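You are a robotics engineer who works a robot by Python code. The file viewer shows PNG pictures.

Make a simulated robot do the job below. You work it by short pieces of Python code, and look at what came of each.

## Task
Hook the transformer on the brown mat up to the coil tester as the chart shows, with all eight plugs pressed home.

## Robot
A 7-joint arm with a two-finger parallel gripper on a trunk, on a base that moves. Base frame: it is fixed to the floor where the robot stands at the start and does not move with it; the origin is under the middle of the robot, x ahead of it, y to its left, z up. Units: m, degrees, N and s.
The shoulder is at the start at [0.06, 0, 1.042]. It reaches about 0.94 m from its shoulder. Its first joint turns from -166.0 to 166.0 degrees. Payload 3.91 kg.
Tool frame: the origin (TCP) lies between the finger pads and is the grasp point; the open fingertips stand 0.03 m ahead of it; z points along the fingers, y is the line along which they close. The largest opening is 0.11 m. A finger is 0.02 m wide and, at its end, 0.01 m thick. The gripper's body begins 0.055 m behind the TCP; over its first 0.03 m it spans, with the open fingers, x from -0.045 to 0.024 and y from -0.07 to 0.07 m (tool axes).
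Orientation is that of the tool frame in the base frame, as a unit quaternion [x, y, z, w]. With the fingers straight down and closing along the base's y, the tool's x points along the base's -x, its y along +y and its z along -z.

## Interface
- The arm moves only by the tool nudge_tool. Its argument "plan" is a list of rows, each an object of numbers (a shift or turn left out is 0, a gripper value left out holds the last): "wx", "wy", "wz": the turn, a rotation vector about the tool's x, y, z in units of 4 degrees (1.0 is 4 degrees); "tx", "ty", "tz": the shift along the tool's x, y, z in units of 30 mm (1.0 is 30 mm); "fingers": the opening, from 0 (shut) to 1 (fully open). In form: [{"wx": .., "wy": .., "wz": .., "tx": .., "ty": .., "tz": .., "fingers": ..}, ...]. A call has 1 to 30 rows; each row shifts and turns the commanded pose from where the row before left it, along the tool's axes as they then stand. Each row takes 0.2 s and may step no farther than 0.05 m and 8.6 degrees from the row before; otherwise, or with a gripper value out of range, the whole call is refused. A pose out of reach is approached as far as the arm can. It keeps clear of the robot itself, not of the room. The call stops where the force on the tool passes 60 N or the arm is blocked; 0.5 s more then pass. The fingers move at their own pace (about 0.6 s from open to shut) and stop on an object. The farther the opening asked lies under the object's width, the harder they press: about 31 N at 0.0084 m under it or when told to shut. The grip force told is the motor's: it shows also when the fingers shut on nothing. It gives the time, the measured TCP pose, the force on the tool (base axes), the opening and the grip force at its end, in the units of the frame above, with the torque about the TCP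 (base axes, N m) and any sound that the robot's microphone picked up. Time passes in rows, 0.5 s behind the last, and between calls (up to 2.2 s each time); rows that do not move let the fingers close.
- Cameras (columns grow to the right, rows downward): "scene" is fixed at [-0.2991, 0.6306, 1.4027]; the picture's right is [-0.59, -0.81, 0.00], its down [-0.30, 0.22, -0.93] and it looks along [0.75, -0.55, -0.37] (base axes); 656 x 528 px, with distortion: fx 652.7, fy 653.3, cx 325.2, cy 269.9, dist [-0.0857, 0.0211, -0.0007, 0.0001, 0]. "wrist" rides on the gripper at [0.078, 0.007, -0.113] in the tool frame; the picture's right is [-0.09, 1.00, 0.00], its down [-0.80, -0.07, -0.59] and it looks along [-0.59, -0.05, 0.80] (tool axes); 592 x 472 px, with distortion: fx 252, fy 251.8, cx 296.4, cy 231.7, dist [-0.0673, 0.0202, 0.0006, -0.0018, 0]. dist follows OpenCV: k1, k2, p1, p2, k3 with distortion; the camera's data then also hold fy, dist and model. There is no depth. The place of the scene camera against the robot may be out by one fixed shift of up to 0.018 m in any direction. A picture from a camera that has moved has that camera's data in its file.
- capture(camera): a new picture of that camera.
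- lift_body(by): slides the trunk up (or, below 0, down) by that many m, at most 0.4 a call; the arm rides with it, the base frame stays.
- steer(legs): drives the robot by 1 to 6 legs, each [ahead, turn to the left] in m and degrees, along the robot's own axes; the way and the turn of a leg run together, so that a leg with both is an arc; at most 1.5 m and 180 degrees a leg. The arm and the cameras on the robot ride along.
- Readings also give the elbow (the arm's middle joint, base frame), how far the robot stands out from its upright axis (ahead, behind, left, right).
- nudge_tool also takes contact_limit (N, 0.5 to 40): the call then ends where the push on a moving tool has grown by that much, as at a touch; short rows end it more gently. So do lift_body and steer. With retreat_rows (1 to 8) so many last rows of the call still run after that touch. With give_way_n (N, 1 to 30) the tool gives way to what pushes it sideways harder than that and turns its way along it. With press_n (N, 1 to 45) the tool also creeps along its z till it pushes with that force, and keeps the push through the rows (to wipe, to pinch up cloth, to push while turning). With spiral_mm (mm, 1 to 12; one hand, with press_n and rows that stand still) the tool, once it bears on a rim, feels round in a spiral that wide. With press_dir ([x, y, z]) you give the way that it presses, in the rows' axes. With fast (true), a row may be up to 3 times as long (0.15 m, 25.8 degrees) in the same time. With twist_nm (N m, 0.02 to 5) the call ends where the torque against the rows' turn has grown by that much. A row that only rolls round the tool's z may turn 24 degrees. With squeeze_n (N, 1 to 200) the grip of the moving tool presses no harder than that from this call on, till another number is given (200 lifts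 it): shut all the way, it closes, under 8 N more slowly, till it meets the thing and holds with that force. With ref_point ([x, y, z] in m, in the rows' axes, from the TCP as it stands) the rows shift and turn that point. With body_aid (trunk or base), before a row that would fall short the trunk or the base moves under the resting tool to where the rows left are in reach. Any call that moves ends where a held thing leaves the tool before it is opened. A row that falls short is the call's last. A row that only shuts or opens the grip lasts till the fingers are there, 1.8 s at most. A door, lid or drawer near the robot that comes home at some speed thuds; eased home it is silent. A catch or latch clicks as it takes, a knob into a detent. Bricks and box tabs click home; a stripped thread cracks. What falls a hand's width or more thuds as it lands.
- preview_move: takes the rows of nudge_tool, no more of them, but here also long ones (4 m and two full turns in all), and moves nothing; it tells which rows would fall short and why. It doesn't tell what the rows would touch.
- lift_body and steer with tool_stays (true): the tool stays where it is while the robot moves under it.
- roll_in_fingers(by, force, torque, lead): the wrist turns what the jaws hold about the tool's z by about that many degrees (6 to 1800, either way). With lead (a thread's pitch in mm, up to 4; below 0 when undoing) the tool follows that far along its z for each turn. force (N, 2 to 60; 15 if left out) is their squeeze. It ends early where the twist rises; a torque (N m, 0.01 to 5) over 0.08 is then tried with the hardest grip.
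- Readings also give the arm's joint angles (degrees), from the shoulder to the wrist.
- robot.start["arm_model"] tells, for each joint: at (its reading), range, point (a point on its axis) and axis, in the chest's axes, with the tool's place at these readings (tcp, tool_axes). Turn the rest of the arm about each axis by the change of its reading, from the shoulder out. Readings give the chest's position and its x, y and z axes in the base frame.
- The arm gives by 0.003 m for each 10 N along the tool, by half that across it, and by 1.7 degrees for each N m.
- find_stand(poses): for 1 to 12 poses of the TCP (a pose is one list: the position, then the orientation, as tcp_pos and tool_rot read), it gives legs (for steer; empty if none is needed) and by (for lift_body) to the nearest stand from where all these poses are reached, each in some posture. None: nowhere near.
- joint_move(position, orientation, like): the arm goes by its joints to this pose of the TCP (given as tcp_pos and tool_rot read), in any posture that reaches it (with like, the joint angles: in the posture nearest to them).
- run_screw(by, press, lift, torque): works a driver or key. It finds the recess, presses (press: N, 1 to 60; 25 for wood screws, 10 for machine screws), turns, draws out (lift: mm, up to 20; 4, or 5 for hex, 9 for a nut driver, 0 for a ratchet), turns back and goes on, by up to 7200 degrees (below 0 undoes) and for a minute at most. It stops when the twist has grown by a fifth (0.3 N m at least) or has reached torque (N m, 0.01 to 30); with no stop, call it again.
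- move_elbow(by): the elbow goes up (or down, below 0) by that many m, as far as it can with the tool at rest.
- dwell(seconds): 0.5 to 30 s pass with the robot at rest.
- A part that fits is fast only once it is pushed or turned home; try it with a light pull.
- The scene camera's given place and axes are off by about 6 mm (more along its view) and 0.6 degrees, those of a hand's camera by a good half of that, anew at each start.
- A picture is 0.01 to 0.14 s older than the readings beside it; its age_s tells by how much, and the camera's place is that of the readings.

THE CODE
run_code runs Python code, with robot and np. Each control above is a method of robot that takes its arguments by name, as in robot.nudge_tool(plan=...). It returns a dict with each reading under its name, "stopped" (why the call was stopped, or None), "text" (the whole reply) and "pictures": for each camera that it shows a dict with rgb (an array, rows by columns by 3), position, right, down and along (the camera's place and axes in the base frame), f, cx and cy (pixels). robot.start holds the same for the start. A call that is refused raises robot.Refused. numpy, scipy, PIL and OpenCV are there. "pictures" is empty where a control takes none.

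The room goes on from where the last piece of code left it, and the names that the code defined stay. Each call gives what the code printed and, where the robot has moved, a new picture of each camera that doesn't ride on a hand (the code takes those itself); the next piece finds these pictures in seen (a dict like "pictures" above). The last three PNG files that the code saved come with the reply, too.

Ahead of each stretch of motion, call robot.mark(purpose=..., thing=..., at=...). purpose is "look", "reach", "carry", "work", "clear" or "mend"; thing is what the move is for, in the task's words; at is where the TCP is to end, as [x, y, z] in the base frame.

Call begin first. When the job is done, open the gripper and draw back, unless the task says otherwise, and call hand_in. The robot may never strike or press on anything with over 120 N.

Request:
begin()

```text
The code runs in /workdir/runs/start0.
t: 0.0
tcp_pos: [0.2818, -0.2159, 1.0862]
tool_rot: [0.0, 1.0, 0.0, 0.0]
wrist_force: [0.2, -0.9, -0.3]
ft_torque: [0.0, 0.0, 0.0]
opening: 0.1104
finger_force: 0.0
joint angles: [14.4, -9.4, -26.9, 126.5, -4.8, 62.0, -38.7]
elbow: [0.029, -0.0081, 1.4233]
trunk travel left (down, up): [-0.487, 0.123]
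robot x, y, heading: [-0.0017, -0.001, -0.1]
stands out: [0.337, 0.25, 0.258, 0.286]
chest position: [-0.0, -0.0007, 1.0422]
chest axes: [[1.0, 0.0, 0.0], [0.0, 1.0, 0.0], [0.0, 0.0, 1.0]]
at 0 s; pictures: scene
```

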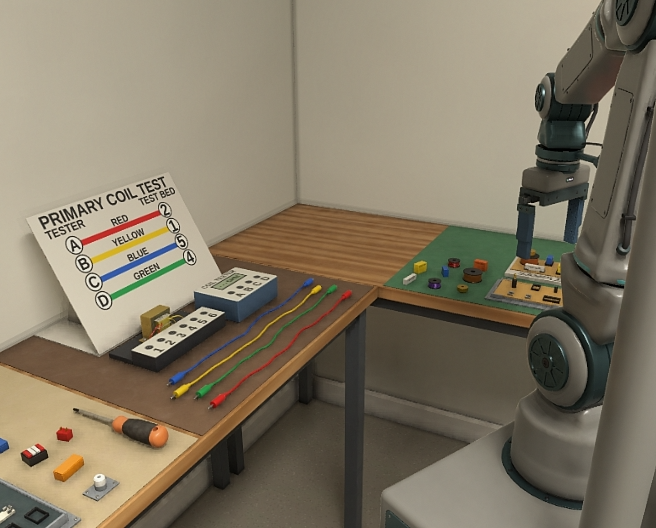

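```python
from PIL import Image
import cv2
s=robot.start
for k,v in s.items():
    if k not in('pictures',): print(k, v)
for n,p in s['pictures'].items():
    print(n,{k:v for k,v in p.items() if k!='rgb'})
r=robot.capture(camera='scene')
sc=r['pictures']['scene']
Image.fromarray(sc['rgb'][160:430,10:390]).resize((1520,1080),Image.LANCZOS).save('a.png')
r=robot.capture(camera='wrist')
w=r['pictures']['wrist']
print({k:v for k,v in w.items() if k!='rgb'})
Image.fromarray(w['rgb']).save('w.png')
```

```text
stopped None
text t: 0.0
tcp_pos: [0.2818, -0.2159, 1.0862]
tool_rot: [0.0, 1.0, 0.0, 0.0]
wrist_force: [0.2, -0.9, -0.3]
ft_torque: [0.0, 0.0, 0.0]
opening: 0.1104
finger_force: 0.0
joint angles: [14.4, -9.4, -26.9, 126.5, -4.8, 62.0, -38.7]
elbow: [0.029, -0.0081, 1.4233]
trunk travel left (down, up): [-0.487, 0.123]
robot x, y, heading: [-0.0017, -0.001, -0.1]
stands out: [0.337, 0.25, 0.258, 0.286]
chest position: [-0.0, -0.0007, 1.0422]
chest axes: [[1.0, 0.0, 0.0], [0.0, 1.0, 0.0], [0.0, 0.0, 1.0]]
t 0.0
tcp_pos [0.2818, -0.2159, 1.0862]
tool_rot [0.0, 1.0, 0.0, 0.0]
wrist_force [0.2, -0.9, -0.3]
ft_torque [0.0, 0.0, 0.0]
opening 0.1104
finger_force 0.0
joint angles [14.4, -9.4, -26.9, 126.5, -4.8, 62.0, -38.7]
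elbow [0.029, -0.0081, 1.4233]
trunk travel left (down, up) [-0.487, 0.123]
robot x, y, heading [-0.0017, -0.001, -0.1]
stands out [0.337, 0.25, 0.258, 0.286]
chest position [-0.0, -0.0007, 1.0422]
chest axes [[1.0, 0.0, 0.0], [0.0, 1.0, 0.0], [0.0, 0.0, 1.0]]
arm_model {'at': [14.4, -9.43, -26.89, 126.49, -4.82, 62.02, -38.71], 'range': [[-164.0, 164.0], [-84.0, 118.0], [-147.0, 147.0], [2.0, 147.0], [-164.0, 164.0], [-115.0, 115.0], [-172.0, 172.0]], 'point': [[0.06, 0.0, -0.1599], [0.06, 0.0, 0.0001], [0.0419, 0.0046, 0.1125], [0.0276, -0.0094, 0.3804], [0.1166, -0.0848, 0.3612], [0.2806, -0.2162, 0.2495], [0.2806, -0.2162, 0.1795]], 'axis': [[0.0, 0.0, -1.0], [0.2487, 0.9686, 0.0], [-0.1587, 0.0407, 0.9865], [0.654, 0.7529, 0.0742], [0.6891, -0.5523, -0.4692], [0.6254, 0.7803, 0.0], [-0.0001, 0.0, -1.0]], 'slides': [False, False, False, False, False, False, False], 'tcp': [0.2806, -0.2162, 0.0445], 'tool_axes': [[-1.0, 0.0, 0.0001], [0.0, 1.0, 0.0], [-0.0001, 0.0, -1.0]]}
scene {'position': array([-0.2991,  0.6306,  1.4027]), 'right': array([-0.5868, -0.8098,  0.    ]), 'down': array([-0.2993,  0.2168, -0.9292]), 'along': array([ 0.7524, -0.5452, -0.3696]), 'f': 652.7, 'cx': 325.2, 'cy': 269.9, 'fy': 653.3, 'dist': array([-0.0857,  0.0211, -0.0007,  0.0001,  0.    ]), 'model': 'radial', 'age_s': 0.092}
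wrist {'position': array([ 0.2016, -0.209 ,  1.2   ]), 'right': array([ 0.0879,  0.9961, -0.001 ]), 'down': array([ 0.8019, -0.0701,  0.5933]), 'along': array([ 0.5908, -0.053 , -0.805 ]), 'f': 252.0, 'cx': 296.4, 'cy': 231.7, 'fy': 251.8, 'dist': array([-0.0673,  0.0202,  0.0006, -0.0018,  0.    ]), 'model': 'radial', 'age_s': 0.05}
{'position': array([ 0.2016, -0.209 ,  1.2   ]), 'right': array([ 0.0879,  0.9961, -0.001 ]), 'down': array([ 0.8019, -0.0701,  0.5933]), 'along': array([ 0.5908, -0.053 , -0.805 ]), 'f': 252.0, 'cx': 296.4, 'cy': 231.7, 'fy': 251.8, 'dist': array([-0.0673,  0.0202,  0.0006, -0.0018,  0.    ]), 'model': 'radial', 'age_s': 0.05}
at 0 s; pictures: a.png, w.png
```

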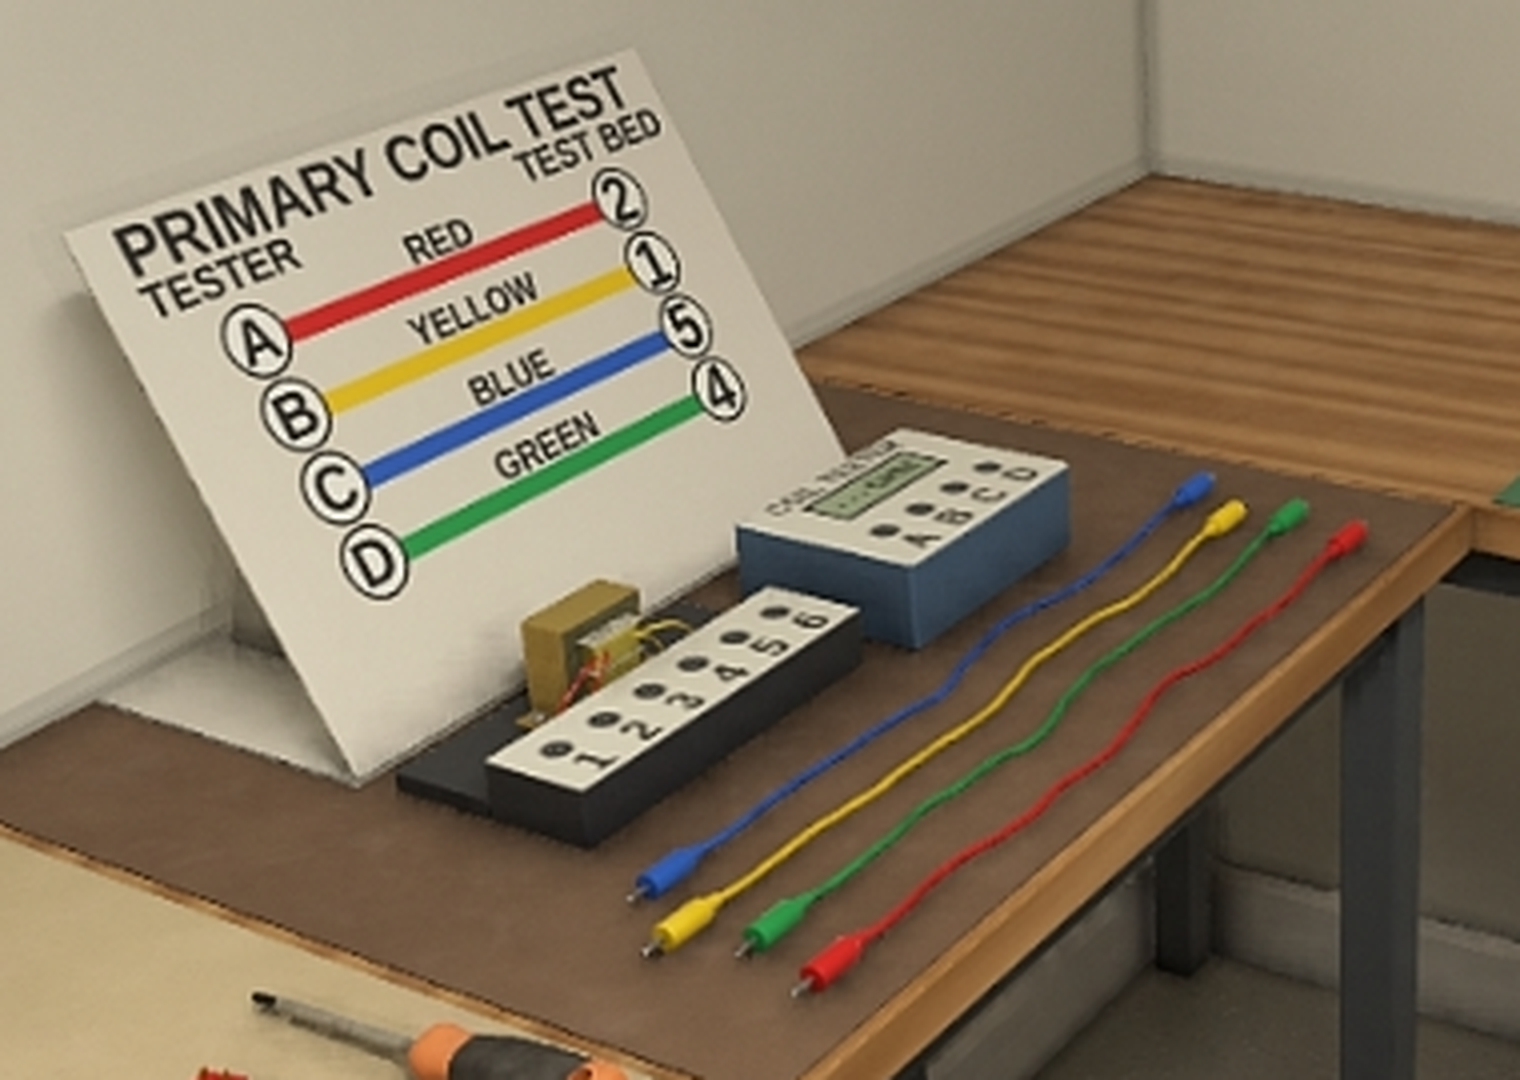

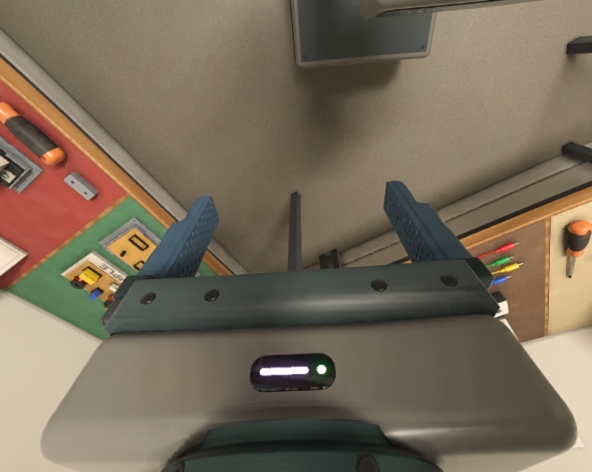

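```python
from scipy.spatial.transform import Rotation as R
def ray(c,u,v):
    K=np.array([[c['f'],0,c['cx']],[0,c['fy'],c['cy']],[0,0,1]])
    p=cv2.undistortPointsIter(np.array([[[u,v]]],float),K,np.array(c['dist'],float),None,None,(3,100,1e-9))[0,0]
    d=p[0]*np.array(c['right'])+p[1]*np.array(c['down'])+np.array(c['along'])
    return np.array(c['position'],float),d/np.linalg.norm(d)
def onz(c,u,v,z):
    o,d=ray(c,u,v); return o+d*(z-o[2])/d[2]
def proj(c,P):
    K=np.array([[c['f'],0,c['cx']],[0,c['fy'],c['cy']],[0,0,1]])
    P=np.atleast_2d(P)-c['position']
    Q=np.stack([P@c['right'],P@c['down'],P@c['along']],1)
    return cv2.projectPoints(Q,np.zeros(3),np.zeros(3),K,np.array(c['dist'],float))[0][:,0]
def tri(obs):
    A=np.zeros((3,3));b=np.zeros(3);rs=[]
    for c,u,v in obs:
        o,d=ray(c,u,v);M=np.eye(3)-np.outer(d,d);A+=M;b+=M@o;rs.append((o,M))
    X=np.linalg.solve(A,b)
    return X,[np.linalg.norm(M@(X-o)) for o,M in rs]
def crop(c,x0,y0,x1,y1,s,name,grid=10):
    im=Image.fromarray(c['rgb'][y0:y1,x0:x1]).resize(((x1-x0)*s,(y1-y0)*s),Image.BICUBIC)
    a=np.array(im)
    if grid:
        for x in range((x0//grid+1)*grid,x1,grid):
            X=int((x-x0+.5)*s);cv2.line(a,(X,0),(X,8),(255,255,255),1)
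            if x%(2*grid)==0: cv2.putText(a,str(x),(X-14,22),0,0.45,(255,255,0),1)
        for y in range((y0//grid+1)*grid,y1,grid):
            Y=int((y-y0+.5)*s);cv2.line(a,(0,Y),(8,Y),(255,255,255),1)
            if y%(2*grid)==0: cv2.putText(a,str(y),(10,Y+5),0,0.45,(255,255,0),1)
    Image.fromarray(a).save(name)
crop(w,460,190,592,340,8,'w.png')
crop(sc,60,340,240,470,8,'a.png')
crop(sc,180,250,380,340,7,'b.png')
w0=w
```

```text
at 0 s; pictures: w.png, a.png, b.png
```

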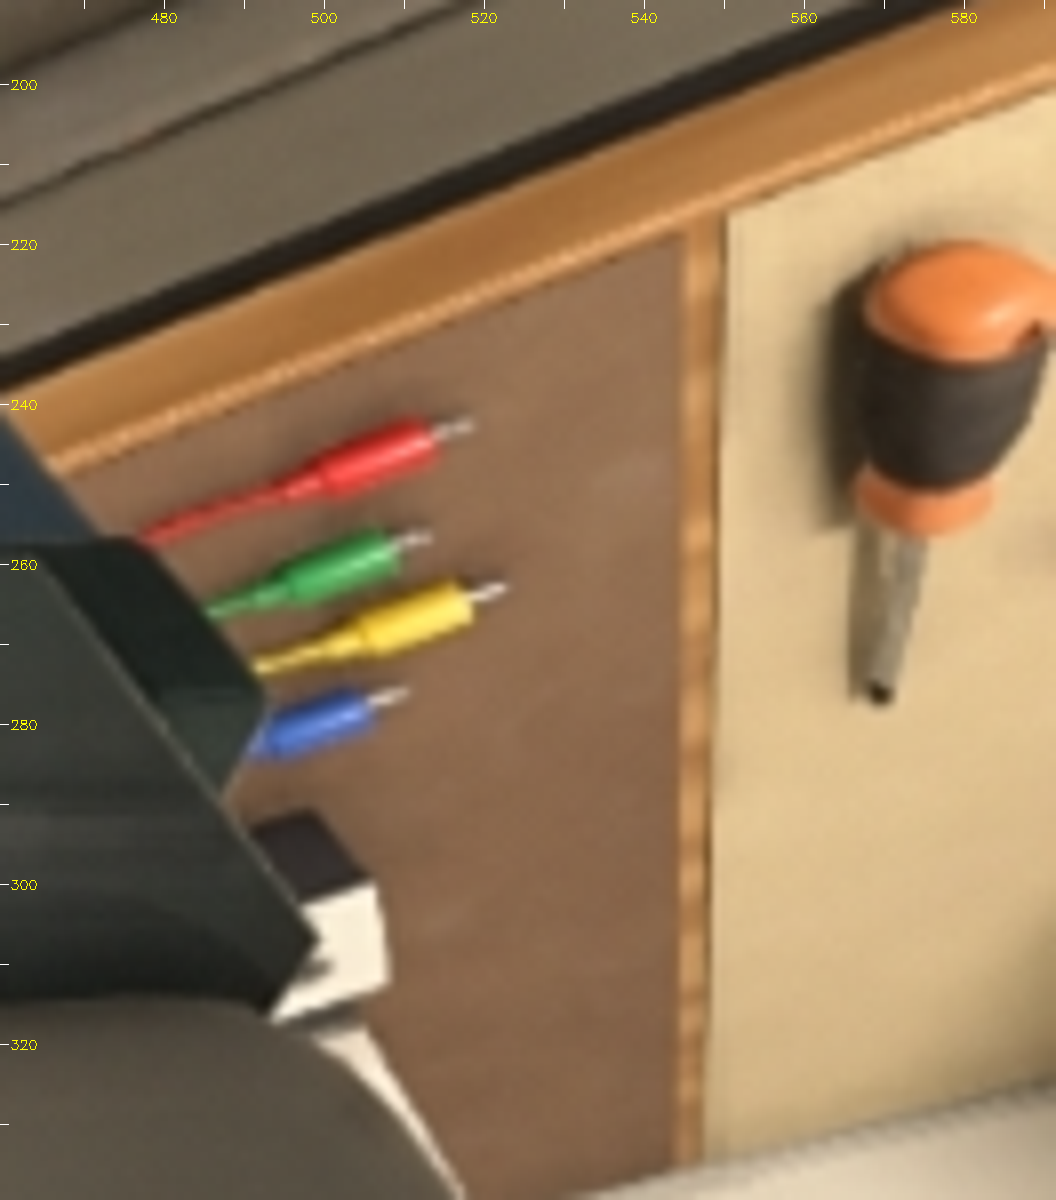

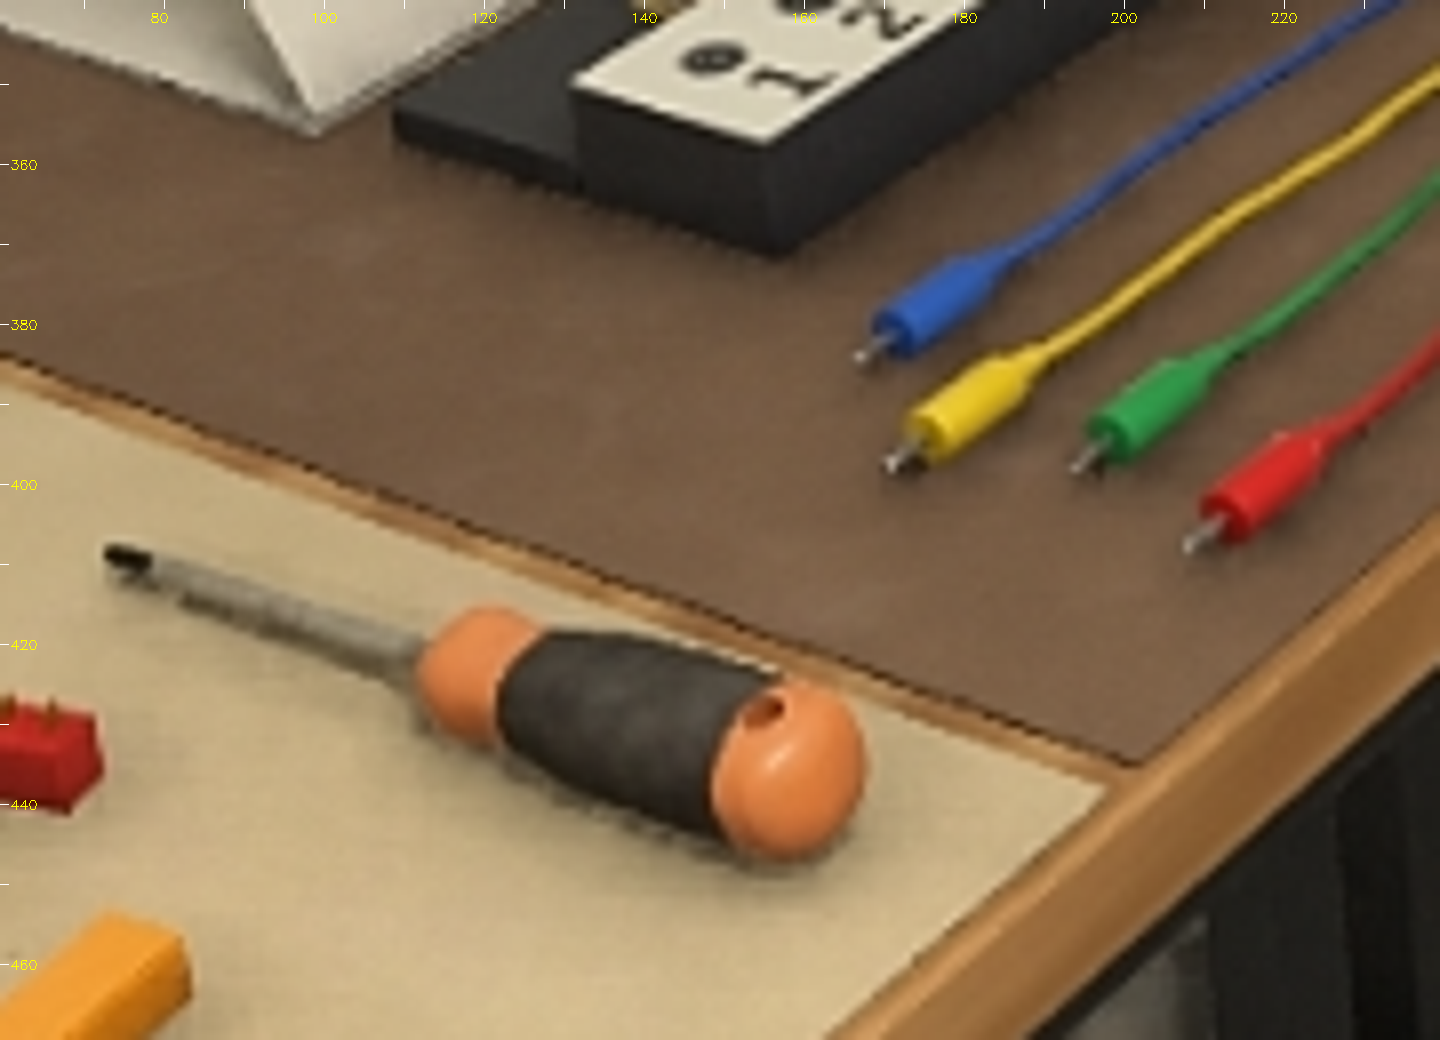

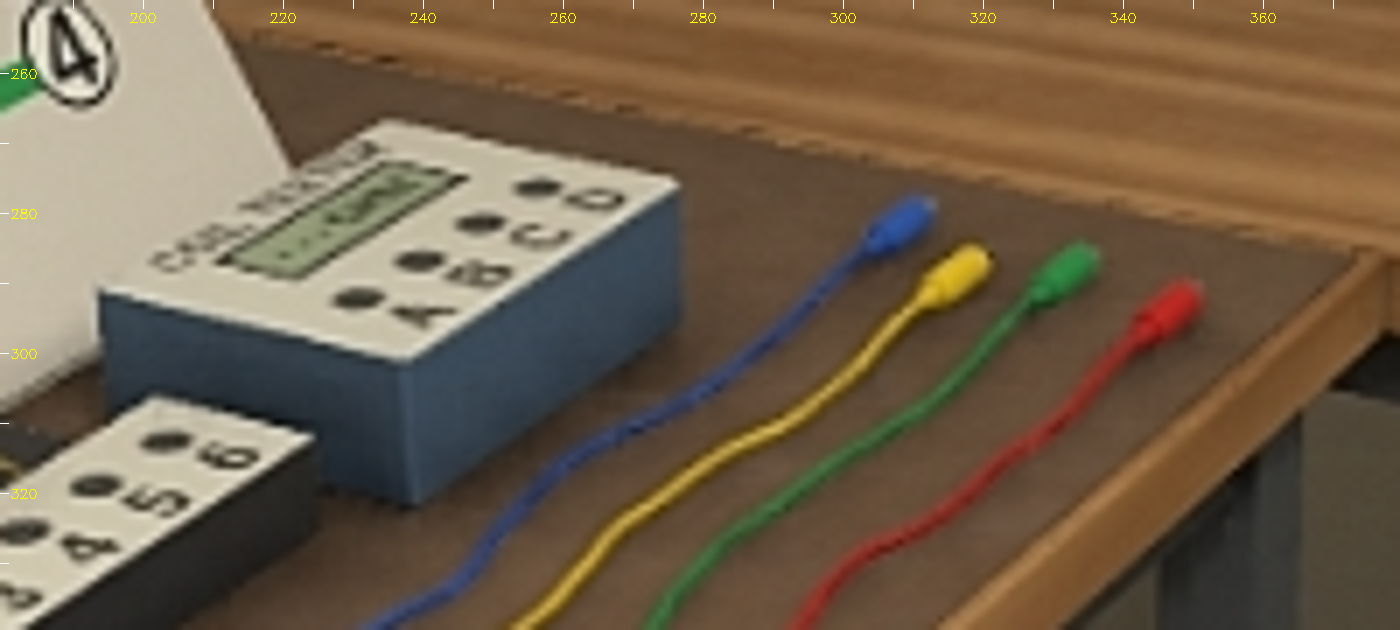

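```python
np.set_printoptions(precision=4,suppress=True,linewidth=150)
pairs={'red':((518.5,242.7),(208,407.7)),'green':((513.2,256.7),(194,397.8)),'yellow':((522.7,263),(170.6,397.6)),'blue':((510.3,276),(166.8,384.2)),'matc':((545,218.5),(202,435.3)),'bedc':((506.3,300),(155.3,357.3)),'bedc2':((508,312),(131,350)),'sd':((569.5,277),(73,408.5))}
for k,(a,b) in pairs.items():
    print(k,tri([(w0,*a),(sc,*b)]))
```

```text
red (array([0.5719, 0.2461, 0.7866]), [np.float64(0.004283627271245547), np.float64(0.004283627271245762)])
green (array([0.6136, 0.252 , 0.7866]), [np.float64(0.0043796451809219265), np.float64(0.004379645180921891)])
yellow (array([0.6371, 0.285 , 0.7866]), [np.float64(0.004055268295075576), np.float64(0.004055268295075803)])
blue (array([0.6797, 0.2732, 0.7874]), [np.float64(0.0034434215788946413), np.float64(0.0034434215788945993)])
matc (array([0.5172, 0.2847, 0.7784]), [np.float64(0.0038727850283258617), np.float64(0.0038727850283259333)])
bedc (array([0.7361, 0.2687, 0.815 ]), [np.float64(0.003444963205621723), np.float64(0.003444963205621661)])
bedc2 (array([0.7888, 0.2955, 0.815 ]), [np.float64(0.0032236343307994308), np.float64(0.003223634330799366)])
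sd (array([0.7025, 0.4349, 0.7846]), [np.float64(0.0032760748594806753), np.float64(0.003276074859480783)])
at 0 s; pictures: none, as the robot has not moved
```

```python
zm=0.779
P={}
for k,(u,v,z) in {'matNL':(202,435.3,zm),'matNR':(374,266+20.5,zm),'matNR2':(373.5,266,zm),
 'r_far':(347,294,zm+.007),'g_far':(332,288.5,zm+.007),'y_far':(316.5,289,zm+.007),'b_far':(308.5,282,zm+.007),
 'r_near':(217.5,400,zm+.007),'g_near':(203,391,zm+.007),'y_near':(180.5,390,zm+.007),'b_near':(176,377.5,zm+.007),
 's1':(148.5,347,.815),'s6':(203.3,312.6,.815),'bed_c':(155.3,357.3,.815),'bed_c3':(224.5,311.8,.815),'bed_cb':(156.5,371.5,zm),
 'tes_cb':(238.8,321.7,zm),'chartBL':(99,356.5,zm),'matcorner_back':(0,345+20,zm)}.items():
    P[k]=onz(sc,u,v,z);print(k,P[k])
for z in (.81,.82,.825,.83,.835): print(z,onz(sc,237.8,301,z))
crop(sc,0,150,400,450,3,'a.png',20)
```

```text
matNL [0.5102 0.2858 0.779 ]
matNR [ 0.8126 -0.3215  0.779 ]
matNR2 [ 0.9186 -0.4084  0.779 ]
r_far [ 0.8029 -0.231   0.786 ]
g_far [ 0.8497 -0.2219  0.786 ]
y_far [ 0.8689 -0.1902  0.786 ]
b_far [ 0.9156 -0.1992  0.786 ]
r_near [0.5773 0.223  0.786 ]
g_near [0.6176 0.2306 0.786 ]
y_near [0.6435 0.2616 0.786 ]
b_near [0.6874 0.2505 0.786 ]
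s1 [0.7742 0.2653 0.815 ]
s6 [0.8512 0.113  0.815 ]
bed_c [0.7292 0.2701 0.815 ]
bed_c3 [0.8286 0.0749 0.815 ]
bed_cb [0.7397 0.2673 0.779 ]
tes_cb [0.8352 0.0391 0.779 ]
chartBL [0.8591 0.3378 0.779 ]
matcorner_back [0.9367 0.5079 0.779 ]
0.81 [0.8705 0.0203 0.81  ]
0.82 [0.8508 0.0306 0.82  ]
0.825 [0.8409 0.0357 0.825 ]
0.83 [0.8311 0.0409 0.83  ]
0.835 [0.8212 0.046  0.835 ]
at 0 s; pictures: a.png
```

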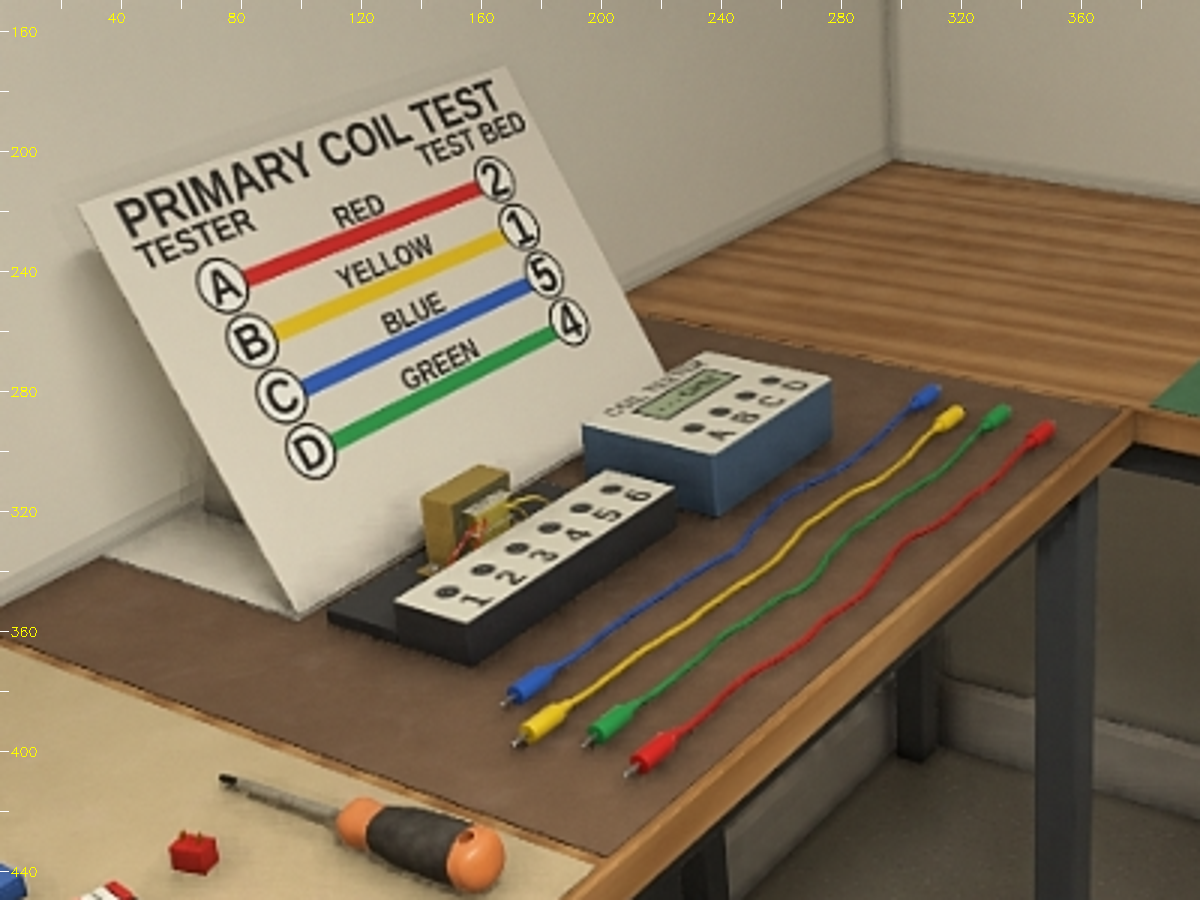

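```python
ang=np.radians(26.5)
ED=np.array([np.cos(ang),np.sin(ang),0]);EL=np.array([-np.sin(ang),np.cos(ang),0]);EZ=np.array([0,0,1.])
def W(d,l,z): return d*ED+l*EL+z*EZ
def T(p): p=np.asarray(p); return np.stack([p@ED,p@EL,p@EZ],-1)
def Rpick(a,th=45):
    t=np.radians(th);z=a*np.sin(t)-EZ*np.cos(t);x=a*np.cos(t)+EZ*np.sin(t);return np.stack([x,np.cross(z,x),z],1)
def Rins(a,th=45):
    t=np.radians(th);z=-EZ*np.sin(t)-a*np.cos(t);x=-EZ*np.cos(t)+a*np.sin(t);return np.stack([x,np.cross(z,x),z],1)
for k,(u,v) in dict(A=(230.7,292.1),B=(239.4,286.6),C=(248.1,281.3),D=(256.3,276.3),c1=(237.8,301),c2=(276.5,275.7),c3=(193.8,291),c4=(235,266.5)).items(): print(k,T(onz(sc,u,v,.828)))
for k,v in P.items(): print(k,T(v))
am=robot.start['arm_model']
ax=np.array(am['axis']);pt=np.array(am['point']);q0=np.array(am['at']);rg=np.array(am['range'])
def fk(q):
    Rm=np.eye(3);t=np.zeros(3);pts=[]
    for i in range(7):
        pts.append(Rm@pt[i]+t)
        Ri=R.from_rotvec(ax[i]/np.linalg.norm(ax[i])*np.radians(q[i]-q0[i])).as_matrix()
        t=t+Rm@(pt[i]-Ri@pt[i]);Rm=Rm@Ri
    return Rm@np.array(am['tcp'])+t,Rm@np.array(am['tool_axes']).T,pts
from scipy.optimize import least_squares
def ik(p,Rm,qs,stand):
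    Rb=R.from_euler('z',stand[2],degrees=True).as_matrix();c=np.array([stand[0],stand[1],stand[3]])
    pl=Rb.T@(p-c);Rl=Rb.T@Rm
    def f(q):
        a,b,_=fk(q);return np.r_[(a-pl)*1000,R.from_matrix(b.T@Rl).as_rotvec()*300,(q-qs)*0.01,q[2]*0.02]
    r=least_squares(f,np.clip(qs,rg[:,0]+1,rg[:,1]-1),bounds=(rg[:,0],rg[:,1]));return r.x,np.linalg.norm(r.fun[:6])
keys=[('pb',W(.727,-.10,.81),Rpick(EL)),('i5',W(.811,-.225,.87),Rins(EL)),('pr',W(.616,-.08,.81),Rpick(EL)),('i1',W(.811,-.09,.87),Rins(EL)),('mid',W(.65,-.3,.95),Rpick(-ED,0)),
('prr',W(.616,-.545,.81),Rpick(-EL)),('iA',W(.82,-.39,.88),Rins(-EL)),('pbr',W(.73,-.57,.81),Rpick(-EL)),('iD',W(.82,-.49,.88),Rins(-EL))]
for st in [(*W(.2,-.29,0)[:2],26.5,1.042),(*W(.2,-.27,0)[:2],0,1.10)]:
    print(st);q=q0.copy()
    for n,p,Rm in keys:
        q,e=ik(p,Rm,q,st);print(n,q.round(0),round(e,2))
print(robot.find_stand(poses=[list(p)+list(R.from_matrix(Rm).as_quat()) for n,p,Rm in keys]))
```

```text
A [ 0.8055 -0.3697  0.828 ]
B [ 0.8061 -0.4041  0.828 ]
C [ 0.806  -0.4389  0.828 ]
D [ 0.8059 -0.473   0.828 ]
c1 [ 0.7646 -0.3378  0.828 ]
c2 [ 0.7662 -0.4979  0.828 ]
c3 [ 0.8815 -0.3366  0.828 ]
c4 [ 0.886  -0.5016  0.828 ]
matNL [0.5841 0.0281 0.779 ]
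matNR [ 0.5838 -0.6503  0.779 ]
matNR2 [ 0.6398 -0.7753  0.779 ]
r_far [ 0.6155 -0.565   0.786 ]
g_far [ 0.6614 -0.5777  0.786 ]
y_far [ 0.6928 -0.5579  0.786 ]
b_far [ 0.7305 -0.5868  0.786 ]
r_near [ 0.6161 -0.058   0.786 ]
g_near [ 0.6556 -0.0692  0.786 ]
y_near [ 0.6926 -0.053   0.786 ]
b_near [ 0.7269 -0.0825  0.786 ]
s1 [ 0.8112 -0.108   0.815 ]
s6 [ 0.8122 -0.2787  0.815 ]
bed_c [ 0.7731 -0.0836  0.815 ]
bed_c3 [ 0.775  -0.3027  0.815 ]
bed_cb [ 0.7813 -0.0909  0.779 ]
tes_cb [ 0.7649 -0.3376  0.779 ]
chartBL [ 0.9196 -0.081   0.779 ]
matcorner_back [1.0649 0.0366 0.779 ]
(np.float64(0.3083842381222496), np.float64(-0.1702914022426255), 26.5, 1.042)
pb [ -5.  48.   1. 111.  74.  46.  30.] 0.0
i5 [-37.  55. -26.  85. -24.  61. 124.] 0.0
pr [-17.  43.  -8. 131.  95.  49.  10.] 0.01
i1 [-47.  64. -30.  67. -13.  76. 123.] 0.0
mid [ -1.  15.  -3. 125.   1.  40.  -3.] 0.01
prr [ 12.  43.  -6. 129. -98.  39. -11.] 0.0
iA [  42.   58.   31.   79.   18.   66. -120.] 0.0
pbr [ 16.  50.  -0. 107. -81.  43. -34.] 0.01
iD [  44.   63.   24.   64.   18.   79. -125.] 0.0
(np.float64(0.2994602818600534), np.float64(-0.15239271501058504), 0, 1.1)
pb [-28.  57.   5. 107.  76.  42.  25.] 0.0
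i5 [-66.  64. -29.  81. -18.  58. 123.] 0.0
pr [-47.  53. -10. 127. 102.  53.   4.] 0.01
i1 [-58.  68.   1.  62. 142. -81. -41.] 0.01
mid [  -8.   24.   21.  126.  164.  -32. -166.] 0.01
prr [ -40.   60.  -33.  125.   79.  -17. -172.] 0.04
iA [  -9.   61.   -9.   77.   51.   74. -142.] 0.0
pbr [ -50.   76.  -52.  103.   21.   15. -107.] 0.01
iD [   2.   67.   -5.   62.   42.   82. -139.] 0.0
{'stopped': None, 'text': 'legs: [[0.0, -11.3], [0.3824, 0.0], [0.0, 11.3]]\nby: 0.1', 'legs': [[0.0, -11.3], [0.3824, 0.0], [0.0, 11.3]], 'by': 0.1, 'pictures': {}}
at 0 s; pictures: scene
```

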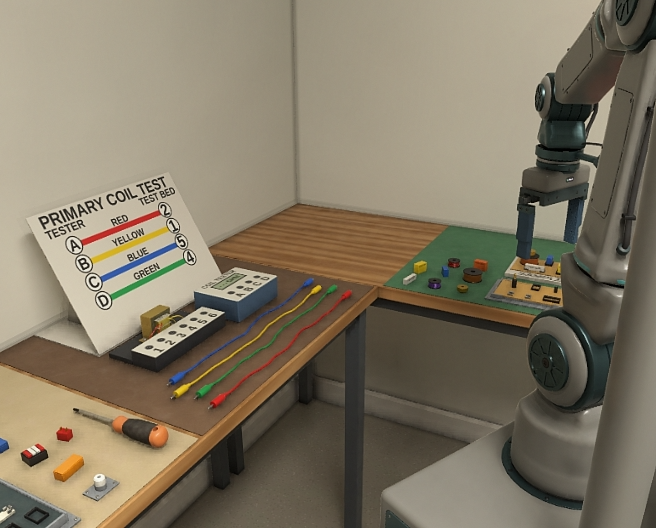

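```python
print(tri([(w0,432,55),(sc,384,492)]))
def arcs(legs):
    x=y=h=0
    for s_,t in legs:
        t=np.radians(t)
        c=s_*np.sinc(t/2/np.pi); x+=c*np.cos(h+t/2);y+=c*np.sin(h+t/2);h+=t
    return np.array([x,y,np.degrees(h)])
tg=W(.195,-.285,0)
f=lambda v: arcs([(0.08,v[0]),(v[1],20-v[0])])[:2]-tg[:2]
v=least_squares(f,[-50,.3]).x
legs=[[0.08,float(v[0])],[float(v[1]),float(20-v[0])]];print(legs,arcs(legs))
robot.mark(purpose='reach',thing='blue lead, test bed end',at=[0.64,-0.27,1.086])
r=robot.steer(legs=legs);print(r['text'])
w1=robot.capture(camera='wrist')['pictures']['wrist']
Image.fromarray(w1['rgb']).resize((1184,944),Image.BICUBIC).save('w.png')
```

```text
(array([0.263 , 0.0536, 0.6925]), [np.float64(0.050312677091744584), np.float64(0.05031267709174466)])
[[0.08, -73.94178726874273], [0.3046485164145479, 93.94178726874273]] [ 0.3017 -0.168  20.    ]
t: 7.5
tcp_pos: [0.6307, -0.3036, 1.0854]
tool_rot: [-0.15, 0.989, 0.001, 0.001]
wrist_force: [0.6, 0.5, 0.4]
ft_torque: [-0.04, 0.02, -0.02]
opening: 0.1104
finger_force: 0.1
joint angles: [14.4, -9.4, -26.9, 126.6, -4.9, 62.0, -38.7]
elbow: [0.3292, -0.1809, 1.4198]
trunk travel left (down, up): [-0.487, 0.123]
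robot x, y, heading: [0.3023, -0.1794, 17.3]
stands out: [0.337, 0.255, 0.258, 0.286]
chest position: [0.2978, -0.18, 1.043]
chest axes: [[0.9555, 0.295, 0.0001], [-0.295, 0.9555, 0.0], [-0.0001, 0.0, 1.0]]
cut short: leg 2
at 8 s; pictures: scene, w.png
```

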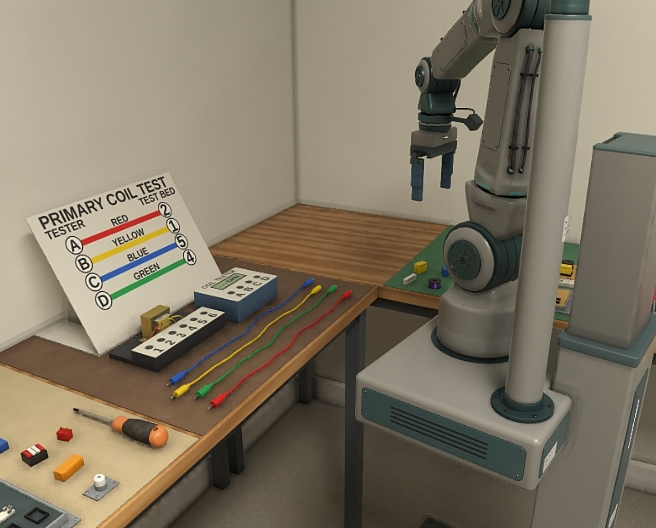

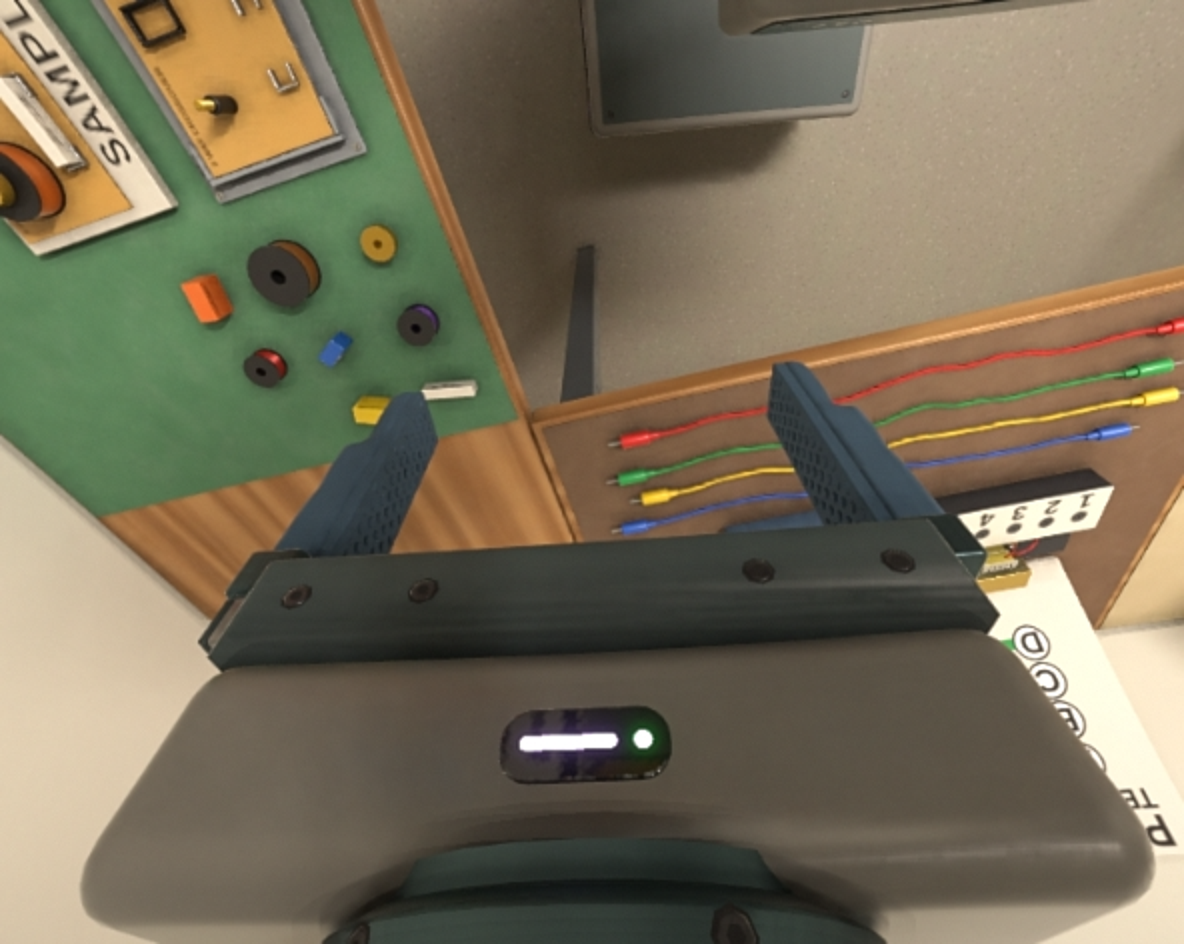

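```python
print(r['stopped'], {k:v for k,v in r.items() if k not in('pictures','text')})
sc1=seen['scene']
crop(sc1,395,90,495,210,9,'a.png')
crop(w1,290,150,592,300,5,'w.png')
tp=np.array(r['tcp_pos']);Rt=R.from_quat(r['tool_rot']).as_matrix()
for x in(-.01,.01):
  for y in(-.0552,-.0652,.0552,.0652):
    print(x,y,proj(w1,tp+Rt@[x,y,.03]),proj(sc1,tp+Rt@[x,y,.03]))
print(Rt.T@(w1['position']-tp),Rt.T@w1['right'],Rt.T@w1['down'],Rt.T@w1['along'])
crop(w1,160,170,240,290,8,'b.png')
```

```text
None {'stopped': None, 't': 7.5, 'tcp_pos': [0.6307, -0.3036, 1.0854], 'tool_rot': [-0.15, 0.989, 0.001, 0.001], 'wrist_force': [0.6, 0.5, 0.4], 'ft_torque': [-0.04, 0.02, -0.02], 'opening': 0.1104, 'finger_force': 0.1, 'joint angles': [14.4, -9.4, -26.9, 126.6, -4.9, 62.0, -38.7], 'elbow': [0.3292, -0.1809, 1.4198], 'trunk travel left (down, up)': [-0.487, 0.123], 'robot x, y, heading': [0.3023, -0.1794, 17.3], 'stands out': [0.337, 0.255, 0.258, 0.286], 'chest position': [0.2978, -0.18, 1.043], 'chest axes': [[0.9555, 0.295, 0.0001], [-0.295, 0.9555, 0.0], [-0.0001, 0.0, 1.0]], 'cut short': 'leg 2'}
-0.01 -0.0552 [[220.6025 216.3833]] [[436.0589 186.8192]]
-0.01 -0.0652 [[206.6365 217.47  ]] [[438.2532 185.897 ]]
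-0.01 0.0552 [[382.5994 204.4439]] [[410.1103 197.7307]]
-0.01 0.0652 [[397.4995 203.407 ]] [[407.5921 198.7902]]
0.01 -0.0552 [[212.4968 190.4595]] [[444.5011 188.2934]]
0.01 -0.0652 [[197.6139 191.7762]] [[446.6649 187.3565]]
0.01 0.0552 [[386.     176.7456]] [[418.8953 199.3856]]
0.01 0.0652 [[401.9722 175.6332]] [[416.4086 200.4632]]
[ 0.079   0.0059 -0.1154] [-0.0891  0.9961  0.0041] [-0.8021 -0.0694 -0.5932] [-0.5906 -0.0562  0.8051]
at 8 s; pictures: a.png, w.png, b.png
```

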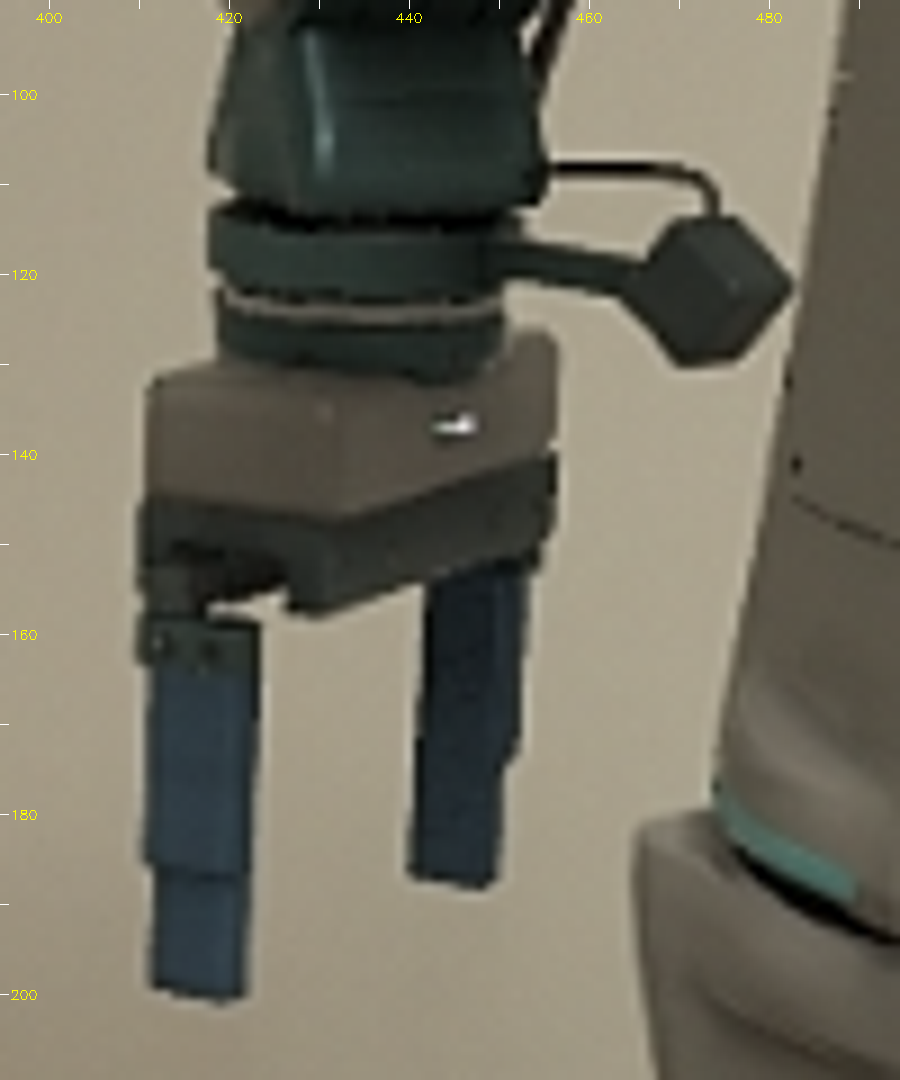

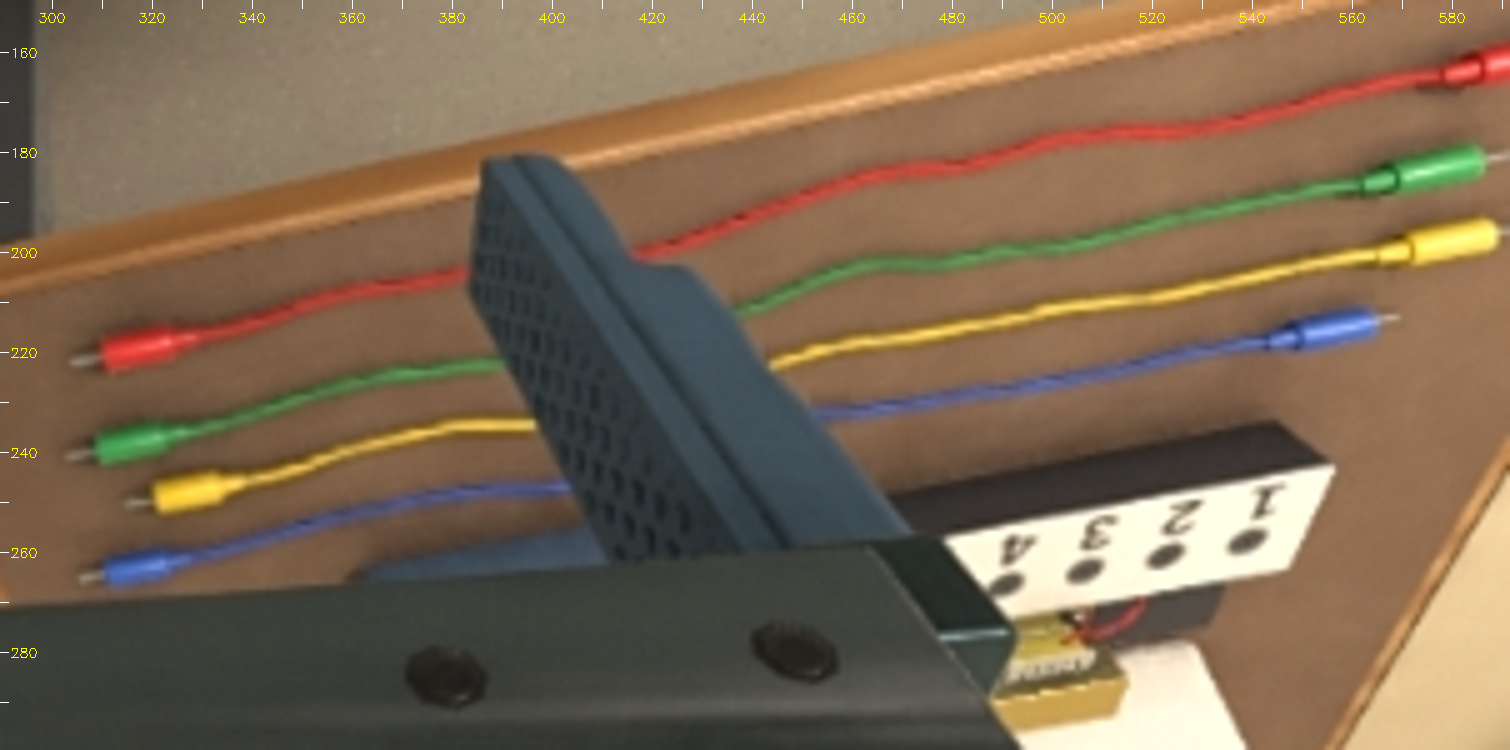

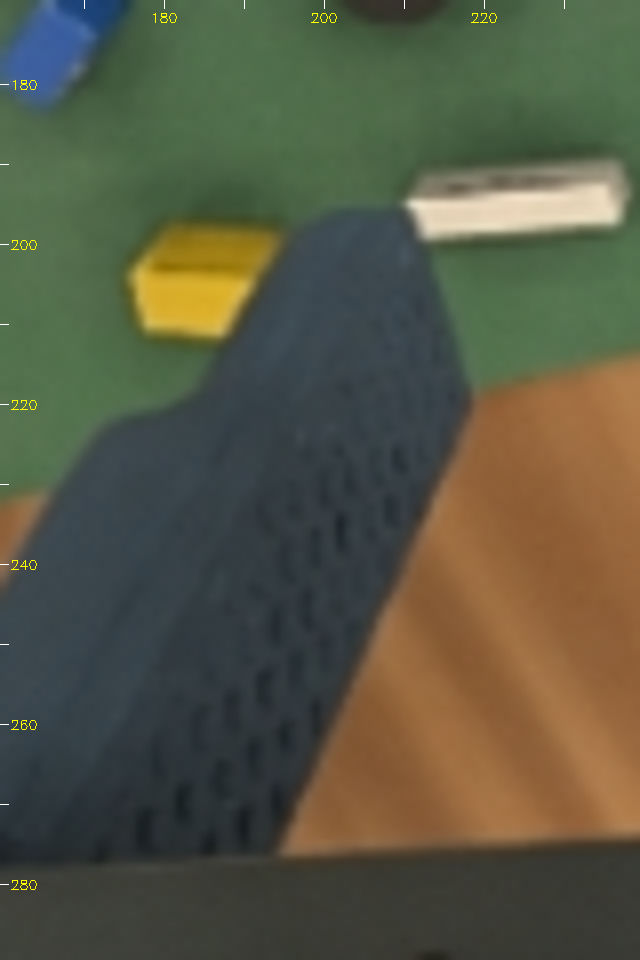

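```python
from scipy.spatial.transform import Slerp
from scipy.interpolate import CubicSpline
for k,(a,b,c) in {'blue':((510.3,276),(166.8,384.2),(569.3,212.8)),'bedc':((506.3,300),(155.3,357.3),(556.5,242.5)),'bedc2':((508,312),(131,350),(547.3,263))}.items():
    X,e=tri([(w0,*a),(w1,*c)]);print(k,T(X),np.round(e,4), T(tri([(sc,*b),(w1,*c)])[0]))
for k,uv in dict(b0=(548.5,217.3),b1=(565.3,213.8),bt=(569.3,212.8),rR=(310,220.5),rRt=(303.6,222)).items(): print(k,T(onz(w1,*uv,.786)))
for k,uv in dict(s1=(539,257.6),s2=(522.7,260.5),s3=(506.6,263.4),s4=(490.7,266.3)).items(): print(k,T(onz(w1,*uv,.812)))
RC=np.array([[-0.0879,0.9961,0.001],[-0.8019,-0.0701,-0.5933],[-0.5908,-0.053,0.805]]).T
RC=R.from_matrix(RC).as_matrix(); PC=np.array([0.0785,0.007,-0.1132])
def campose(c):
    Rc=R.from_matrix(np.stack([c['right'],c['down'],c['along']],1)).as_matrix();Rt=Rc@RC.T
    return np.array(c['position'])-Rt@PC,Rt
def rpose(r): return np.array(r['tcp_pos']),R.from_quat(r['tool_rot']).as_matrix()
def fkpose(r):
    p,Rm,_=fk(np.array(r['joint angles']));Rb=R.from_matrix(np.array(r['chest axes']).T).as_matrix()
    return np.array(r['chest position'])+Rb@p,Rb@Rm
def rd(A,B): return np.degrees(R.from_matrix(A@B.T).as_rotvec())
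print(campose(w1)[0],rpose(r)[0],fkpose(r)[0],rd(campose(w1)[1],rpose(r)[1]),rd(campose(w1)[1],fkpose(r)[1]))
cmd=list(campose(w1))
def rows_from(poses,start,fing=None):
    p,Rm=start;rows=[]
    for i,(q,Q) in enumerate(poses):
        t=Rm.T@(q-p)/0.03;wv=np.degrees(R.from_matrix(Rm.T@Q).as_rotvec())/4
        row=dict(tx=float(t[0]),ty=float(t[1]),tz=float(t[2]),wx=float(wv[0]),wy=float(wv[1]),wz=float(wv[2]))
        if fing is not None and fing[i] is not None: row['fingers']=float(fing[i])
        rows.append(row);p,Rm=q,Q
    return rows
def path(way,vmax=0.04,wmax=7.5,nmin=3):
    # way: list of (p,R); smooth spline through them, eased at both ends
    ps=np.array([w_[0] for w_ in way]);Rs=R.from_matrix(np.array([w_[1] for w_ in way]))
    seg=[max(np.linalg.norm(ps[i+1]-ps[i])/vmax,np.degrees((Rs[i].inv()*Rs[i+1]).magnitude())/wmax,1e-3) for i in range(len(way)-1)]
    u=np.r_[0,np.cumsum(seg)]
    from scipy.interpolate import PchipInterpolator
    cs=PchipInterpolator(u,T(ps)) ;sl=Slerp(u,Rs)
    n=max(nmin,int(np.ceil(u[-1])))
    while True:
        k=np.arange(n)+.5;ramp=min(3,n/2);vv=np.minimum(1,np.minimum(k,n-k)/ramp);s_=np.clip(np.cumsum(vv)/vv.sum()*u[-1],0,u[-1])
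        out=[(W(*cs(x)),sl(x).as_matrix()) for x in s_]
        al=[way[0]]+out
        if all(np.linalg.norm(al[i+1][0]-al[i][0])<=min(vmax*1.15,.049) and np.linalg.norm(rd(al[i+1][1],al[i][1]))<=min(wmax*1.1,8.5) for i in range(n)): return out
        n+=1
LOG=[];PICS={}
def snap(name=None):
    c=robot.capture(camera='wrist')['pictures']['wrist']
    if name: PICS[name]=c
    return c
def report(r,name=None):
    c=snap(name);p,Q=campose(c);LOG.append((name,r,cmd[0].copy(),cmd[1].copy(),p,Q))
    print('stopped',r['stopped'],'| t',r['t'],'F',T(np.array(r['wrist_force'])).round(1),'tq',r['ft_torque'],'open',r['opening'],'grip',r['finger_force'],'q',r['joint angles'],'chestz',r['chest position'][2])
    print(' cmd',T(cmd[0]),'cam-cmd mm',(T(p-cmd[0])*1e3).round(1),'read-cmd',(T(rpose(r)[0]-cmd[0])*1e3).round(1),'fk-cmd',(T(fkpose(r)[0]-cmd[0])*1e3).round(1),'rot',T(rd(Q,cmd[1])).round(2))
    ex={k:v for k,v in r.items() if k not in('stopped','text','pictures','t','tcp_pos','tool_rot','wrist_force','ft_torque','opening','finger_force','joint angles','elbow','trunk travel left (down, up)','robot x, y, heading','stands out','chest position','chest axes')}
    if ex: print(' ',ex)
    return c
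def run(poses,fing=None,name=None,**kw):
    rows=rows_from(poses,cmd,fing)
    r=robot.nudge_tool(plan=rows,**kw)
    cmd[0],cmd[1]=poses[-1][0].copy(),poses[-1][1].copy()
    return r,report(r,name)
CORN=np.array([-.01,0,.03])
def pickpose(g,a,zc,th=45):
    # g: xy of the grip point on the plug, zc: height of the finger's lowest corner
    Q=Rpick(a,th);return np.array([g[0],g[1],zc])-Q@CORN,Q
gb=onz(w1,555,216,.786)
hov=pickpose(gb,EL,0.779+0.05)
ps=path([tuple(cmd),hov]);print(len(ps),T(hov[0]))
print(robot.preview_move(plan=rows_from(ps,cmd))['text'])
```

```text
blue [ 0.7405 -0.0564  0.7848] [0. 0.] [ 0.734  -0.0609  0.7854]
bedc [ 0.7906 -0.0857  0.8125] [0.0002 0.0002] [ 0.783  -0.0906  0.8132]
bedc2 [ 0.8511 -0.0848  0.8125] [0.0007 0.0007] [ 0.8425 -0.09    0.8138]
b0 [ 0.741  -0.0971  0.786 ]
b1 [ 0.7401 -0.0651  0.786 ]
bt [ 0.7394 -0.0577  0.786 ]
rR [ 0.6285 -0.5788  0.786 ]
rRt [ 0.6289 -0.592   0.786 ]
s1 [ 0.8295 -0.108   0.812 ]
s2 [ 0.8294 -0.1423  0.812 ]
s3 [ 0.8294 -0.1767  0.812 ]
s4 [ 0.8294 -0.211   0.812 ]
[ 0.6306 -0.3053  1.0876] [ 0.6307 -0.3036  1.0854] [ 0.6291 -0.3038  1.0868] [-0.1703 -0.0319 -0.0737] [-0.0107 -0.2656 -0.0084]
17 [ 0.7408 -0.0987  0.8573]
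every row is in reach
at 8 s; pictures: scene
```

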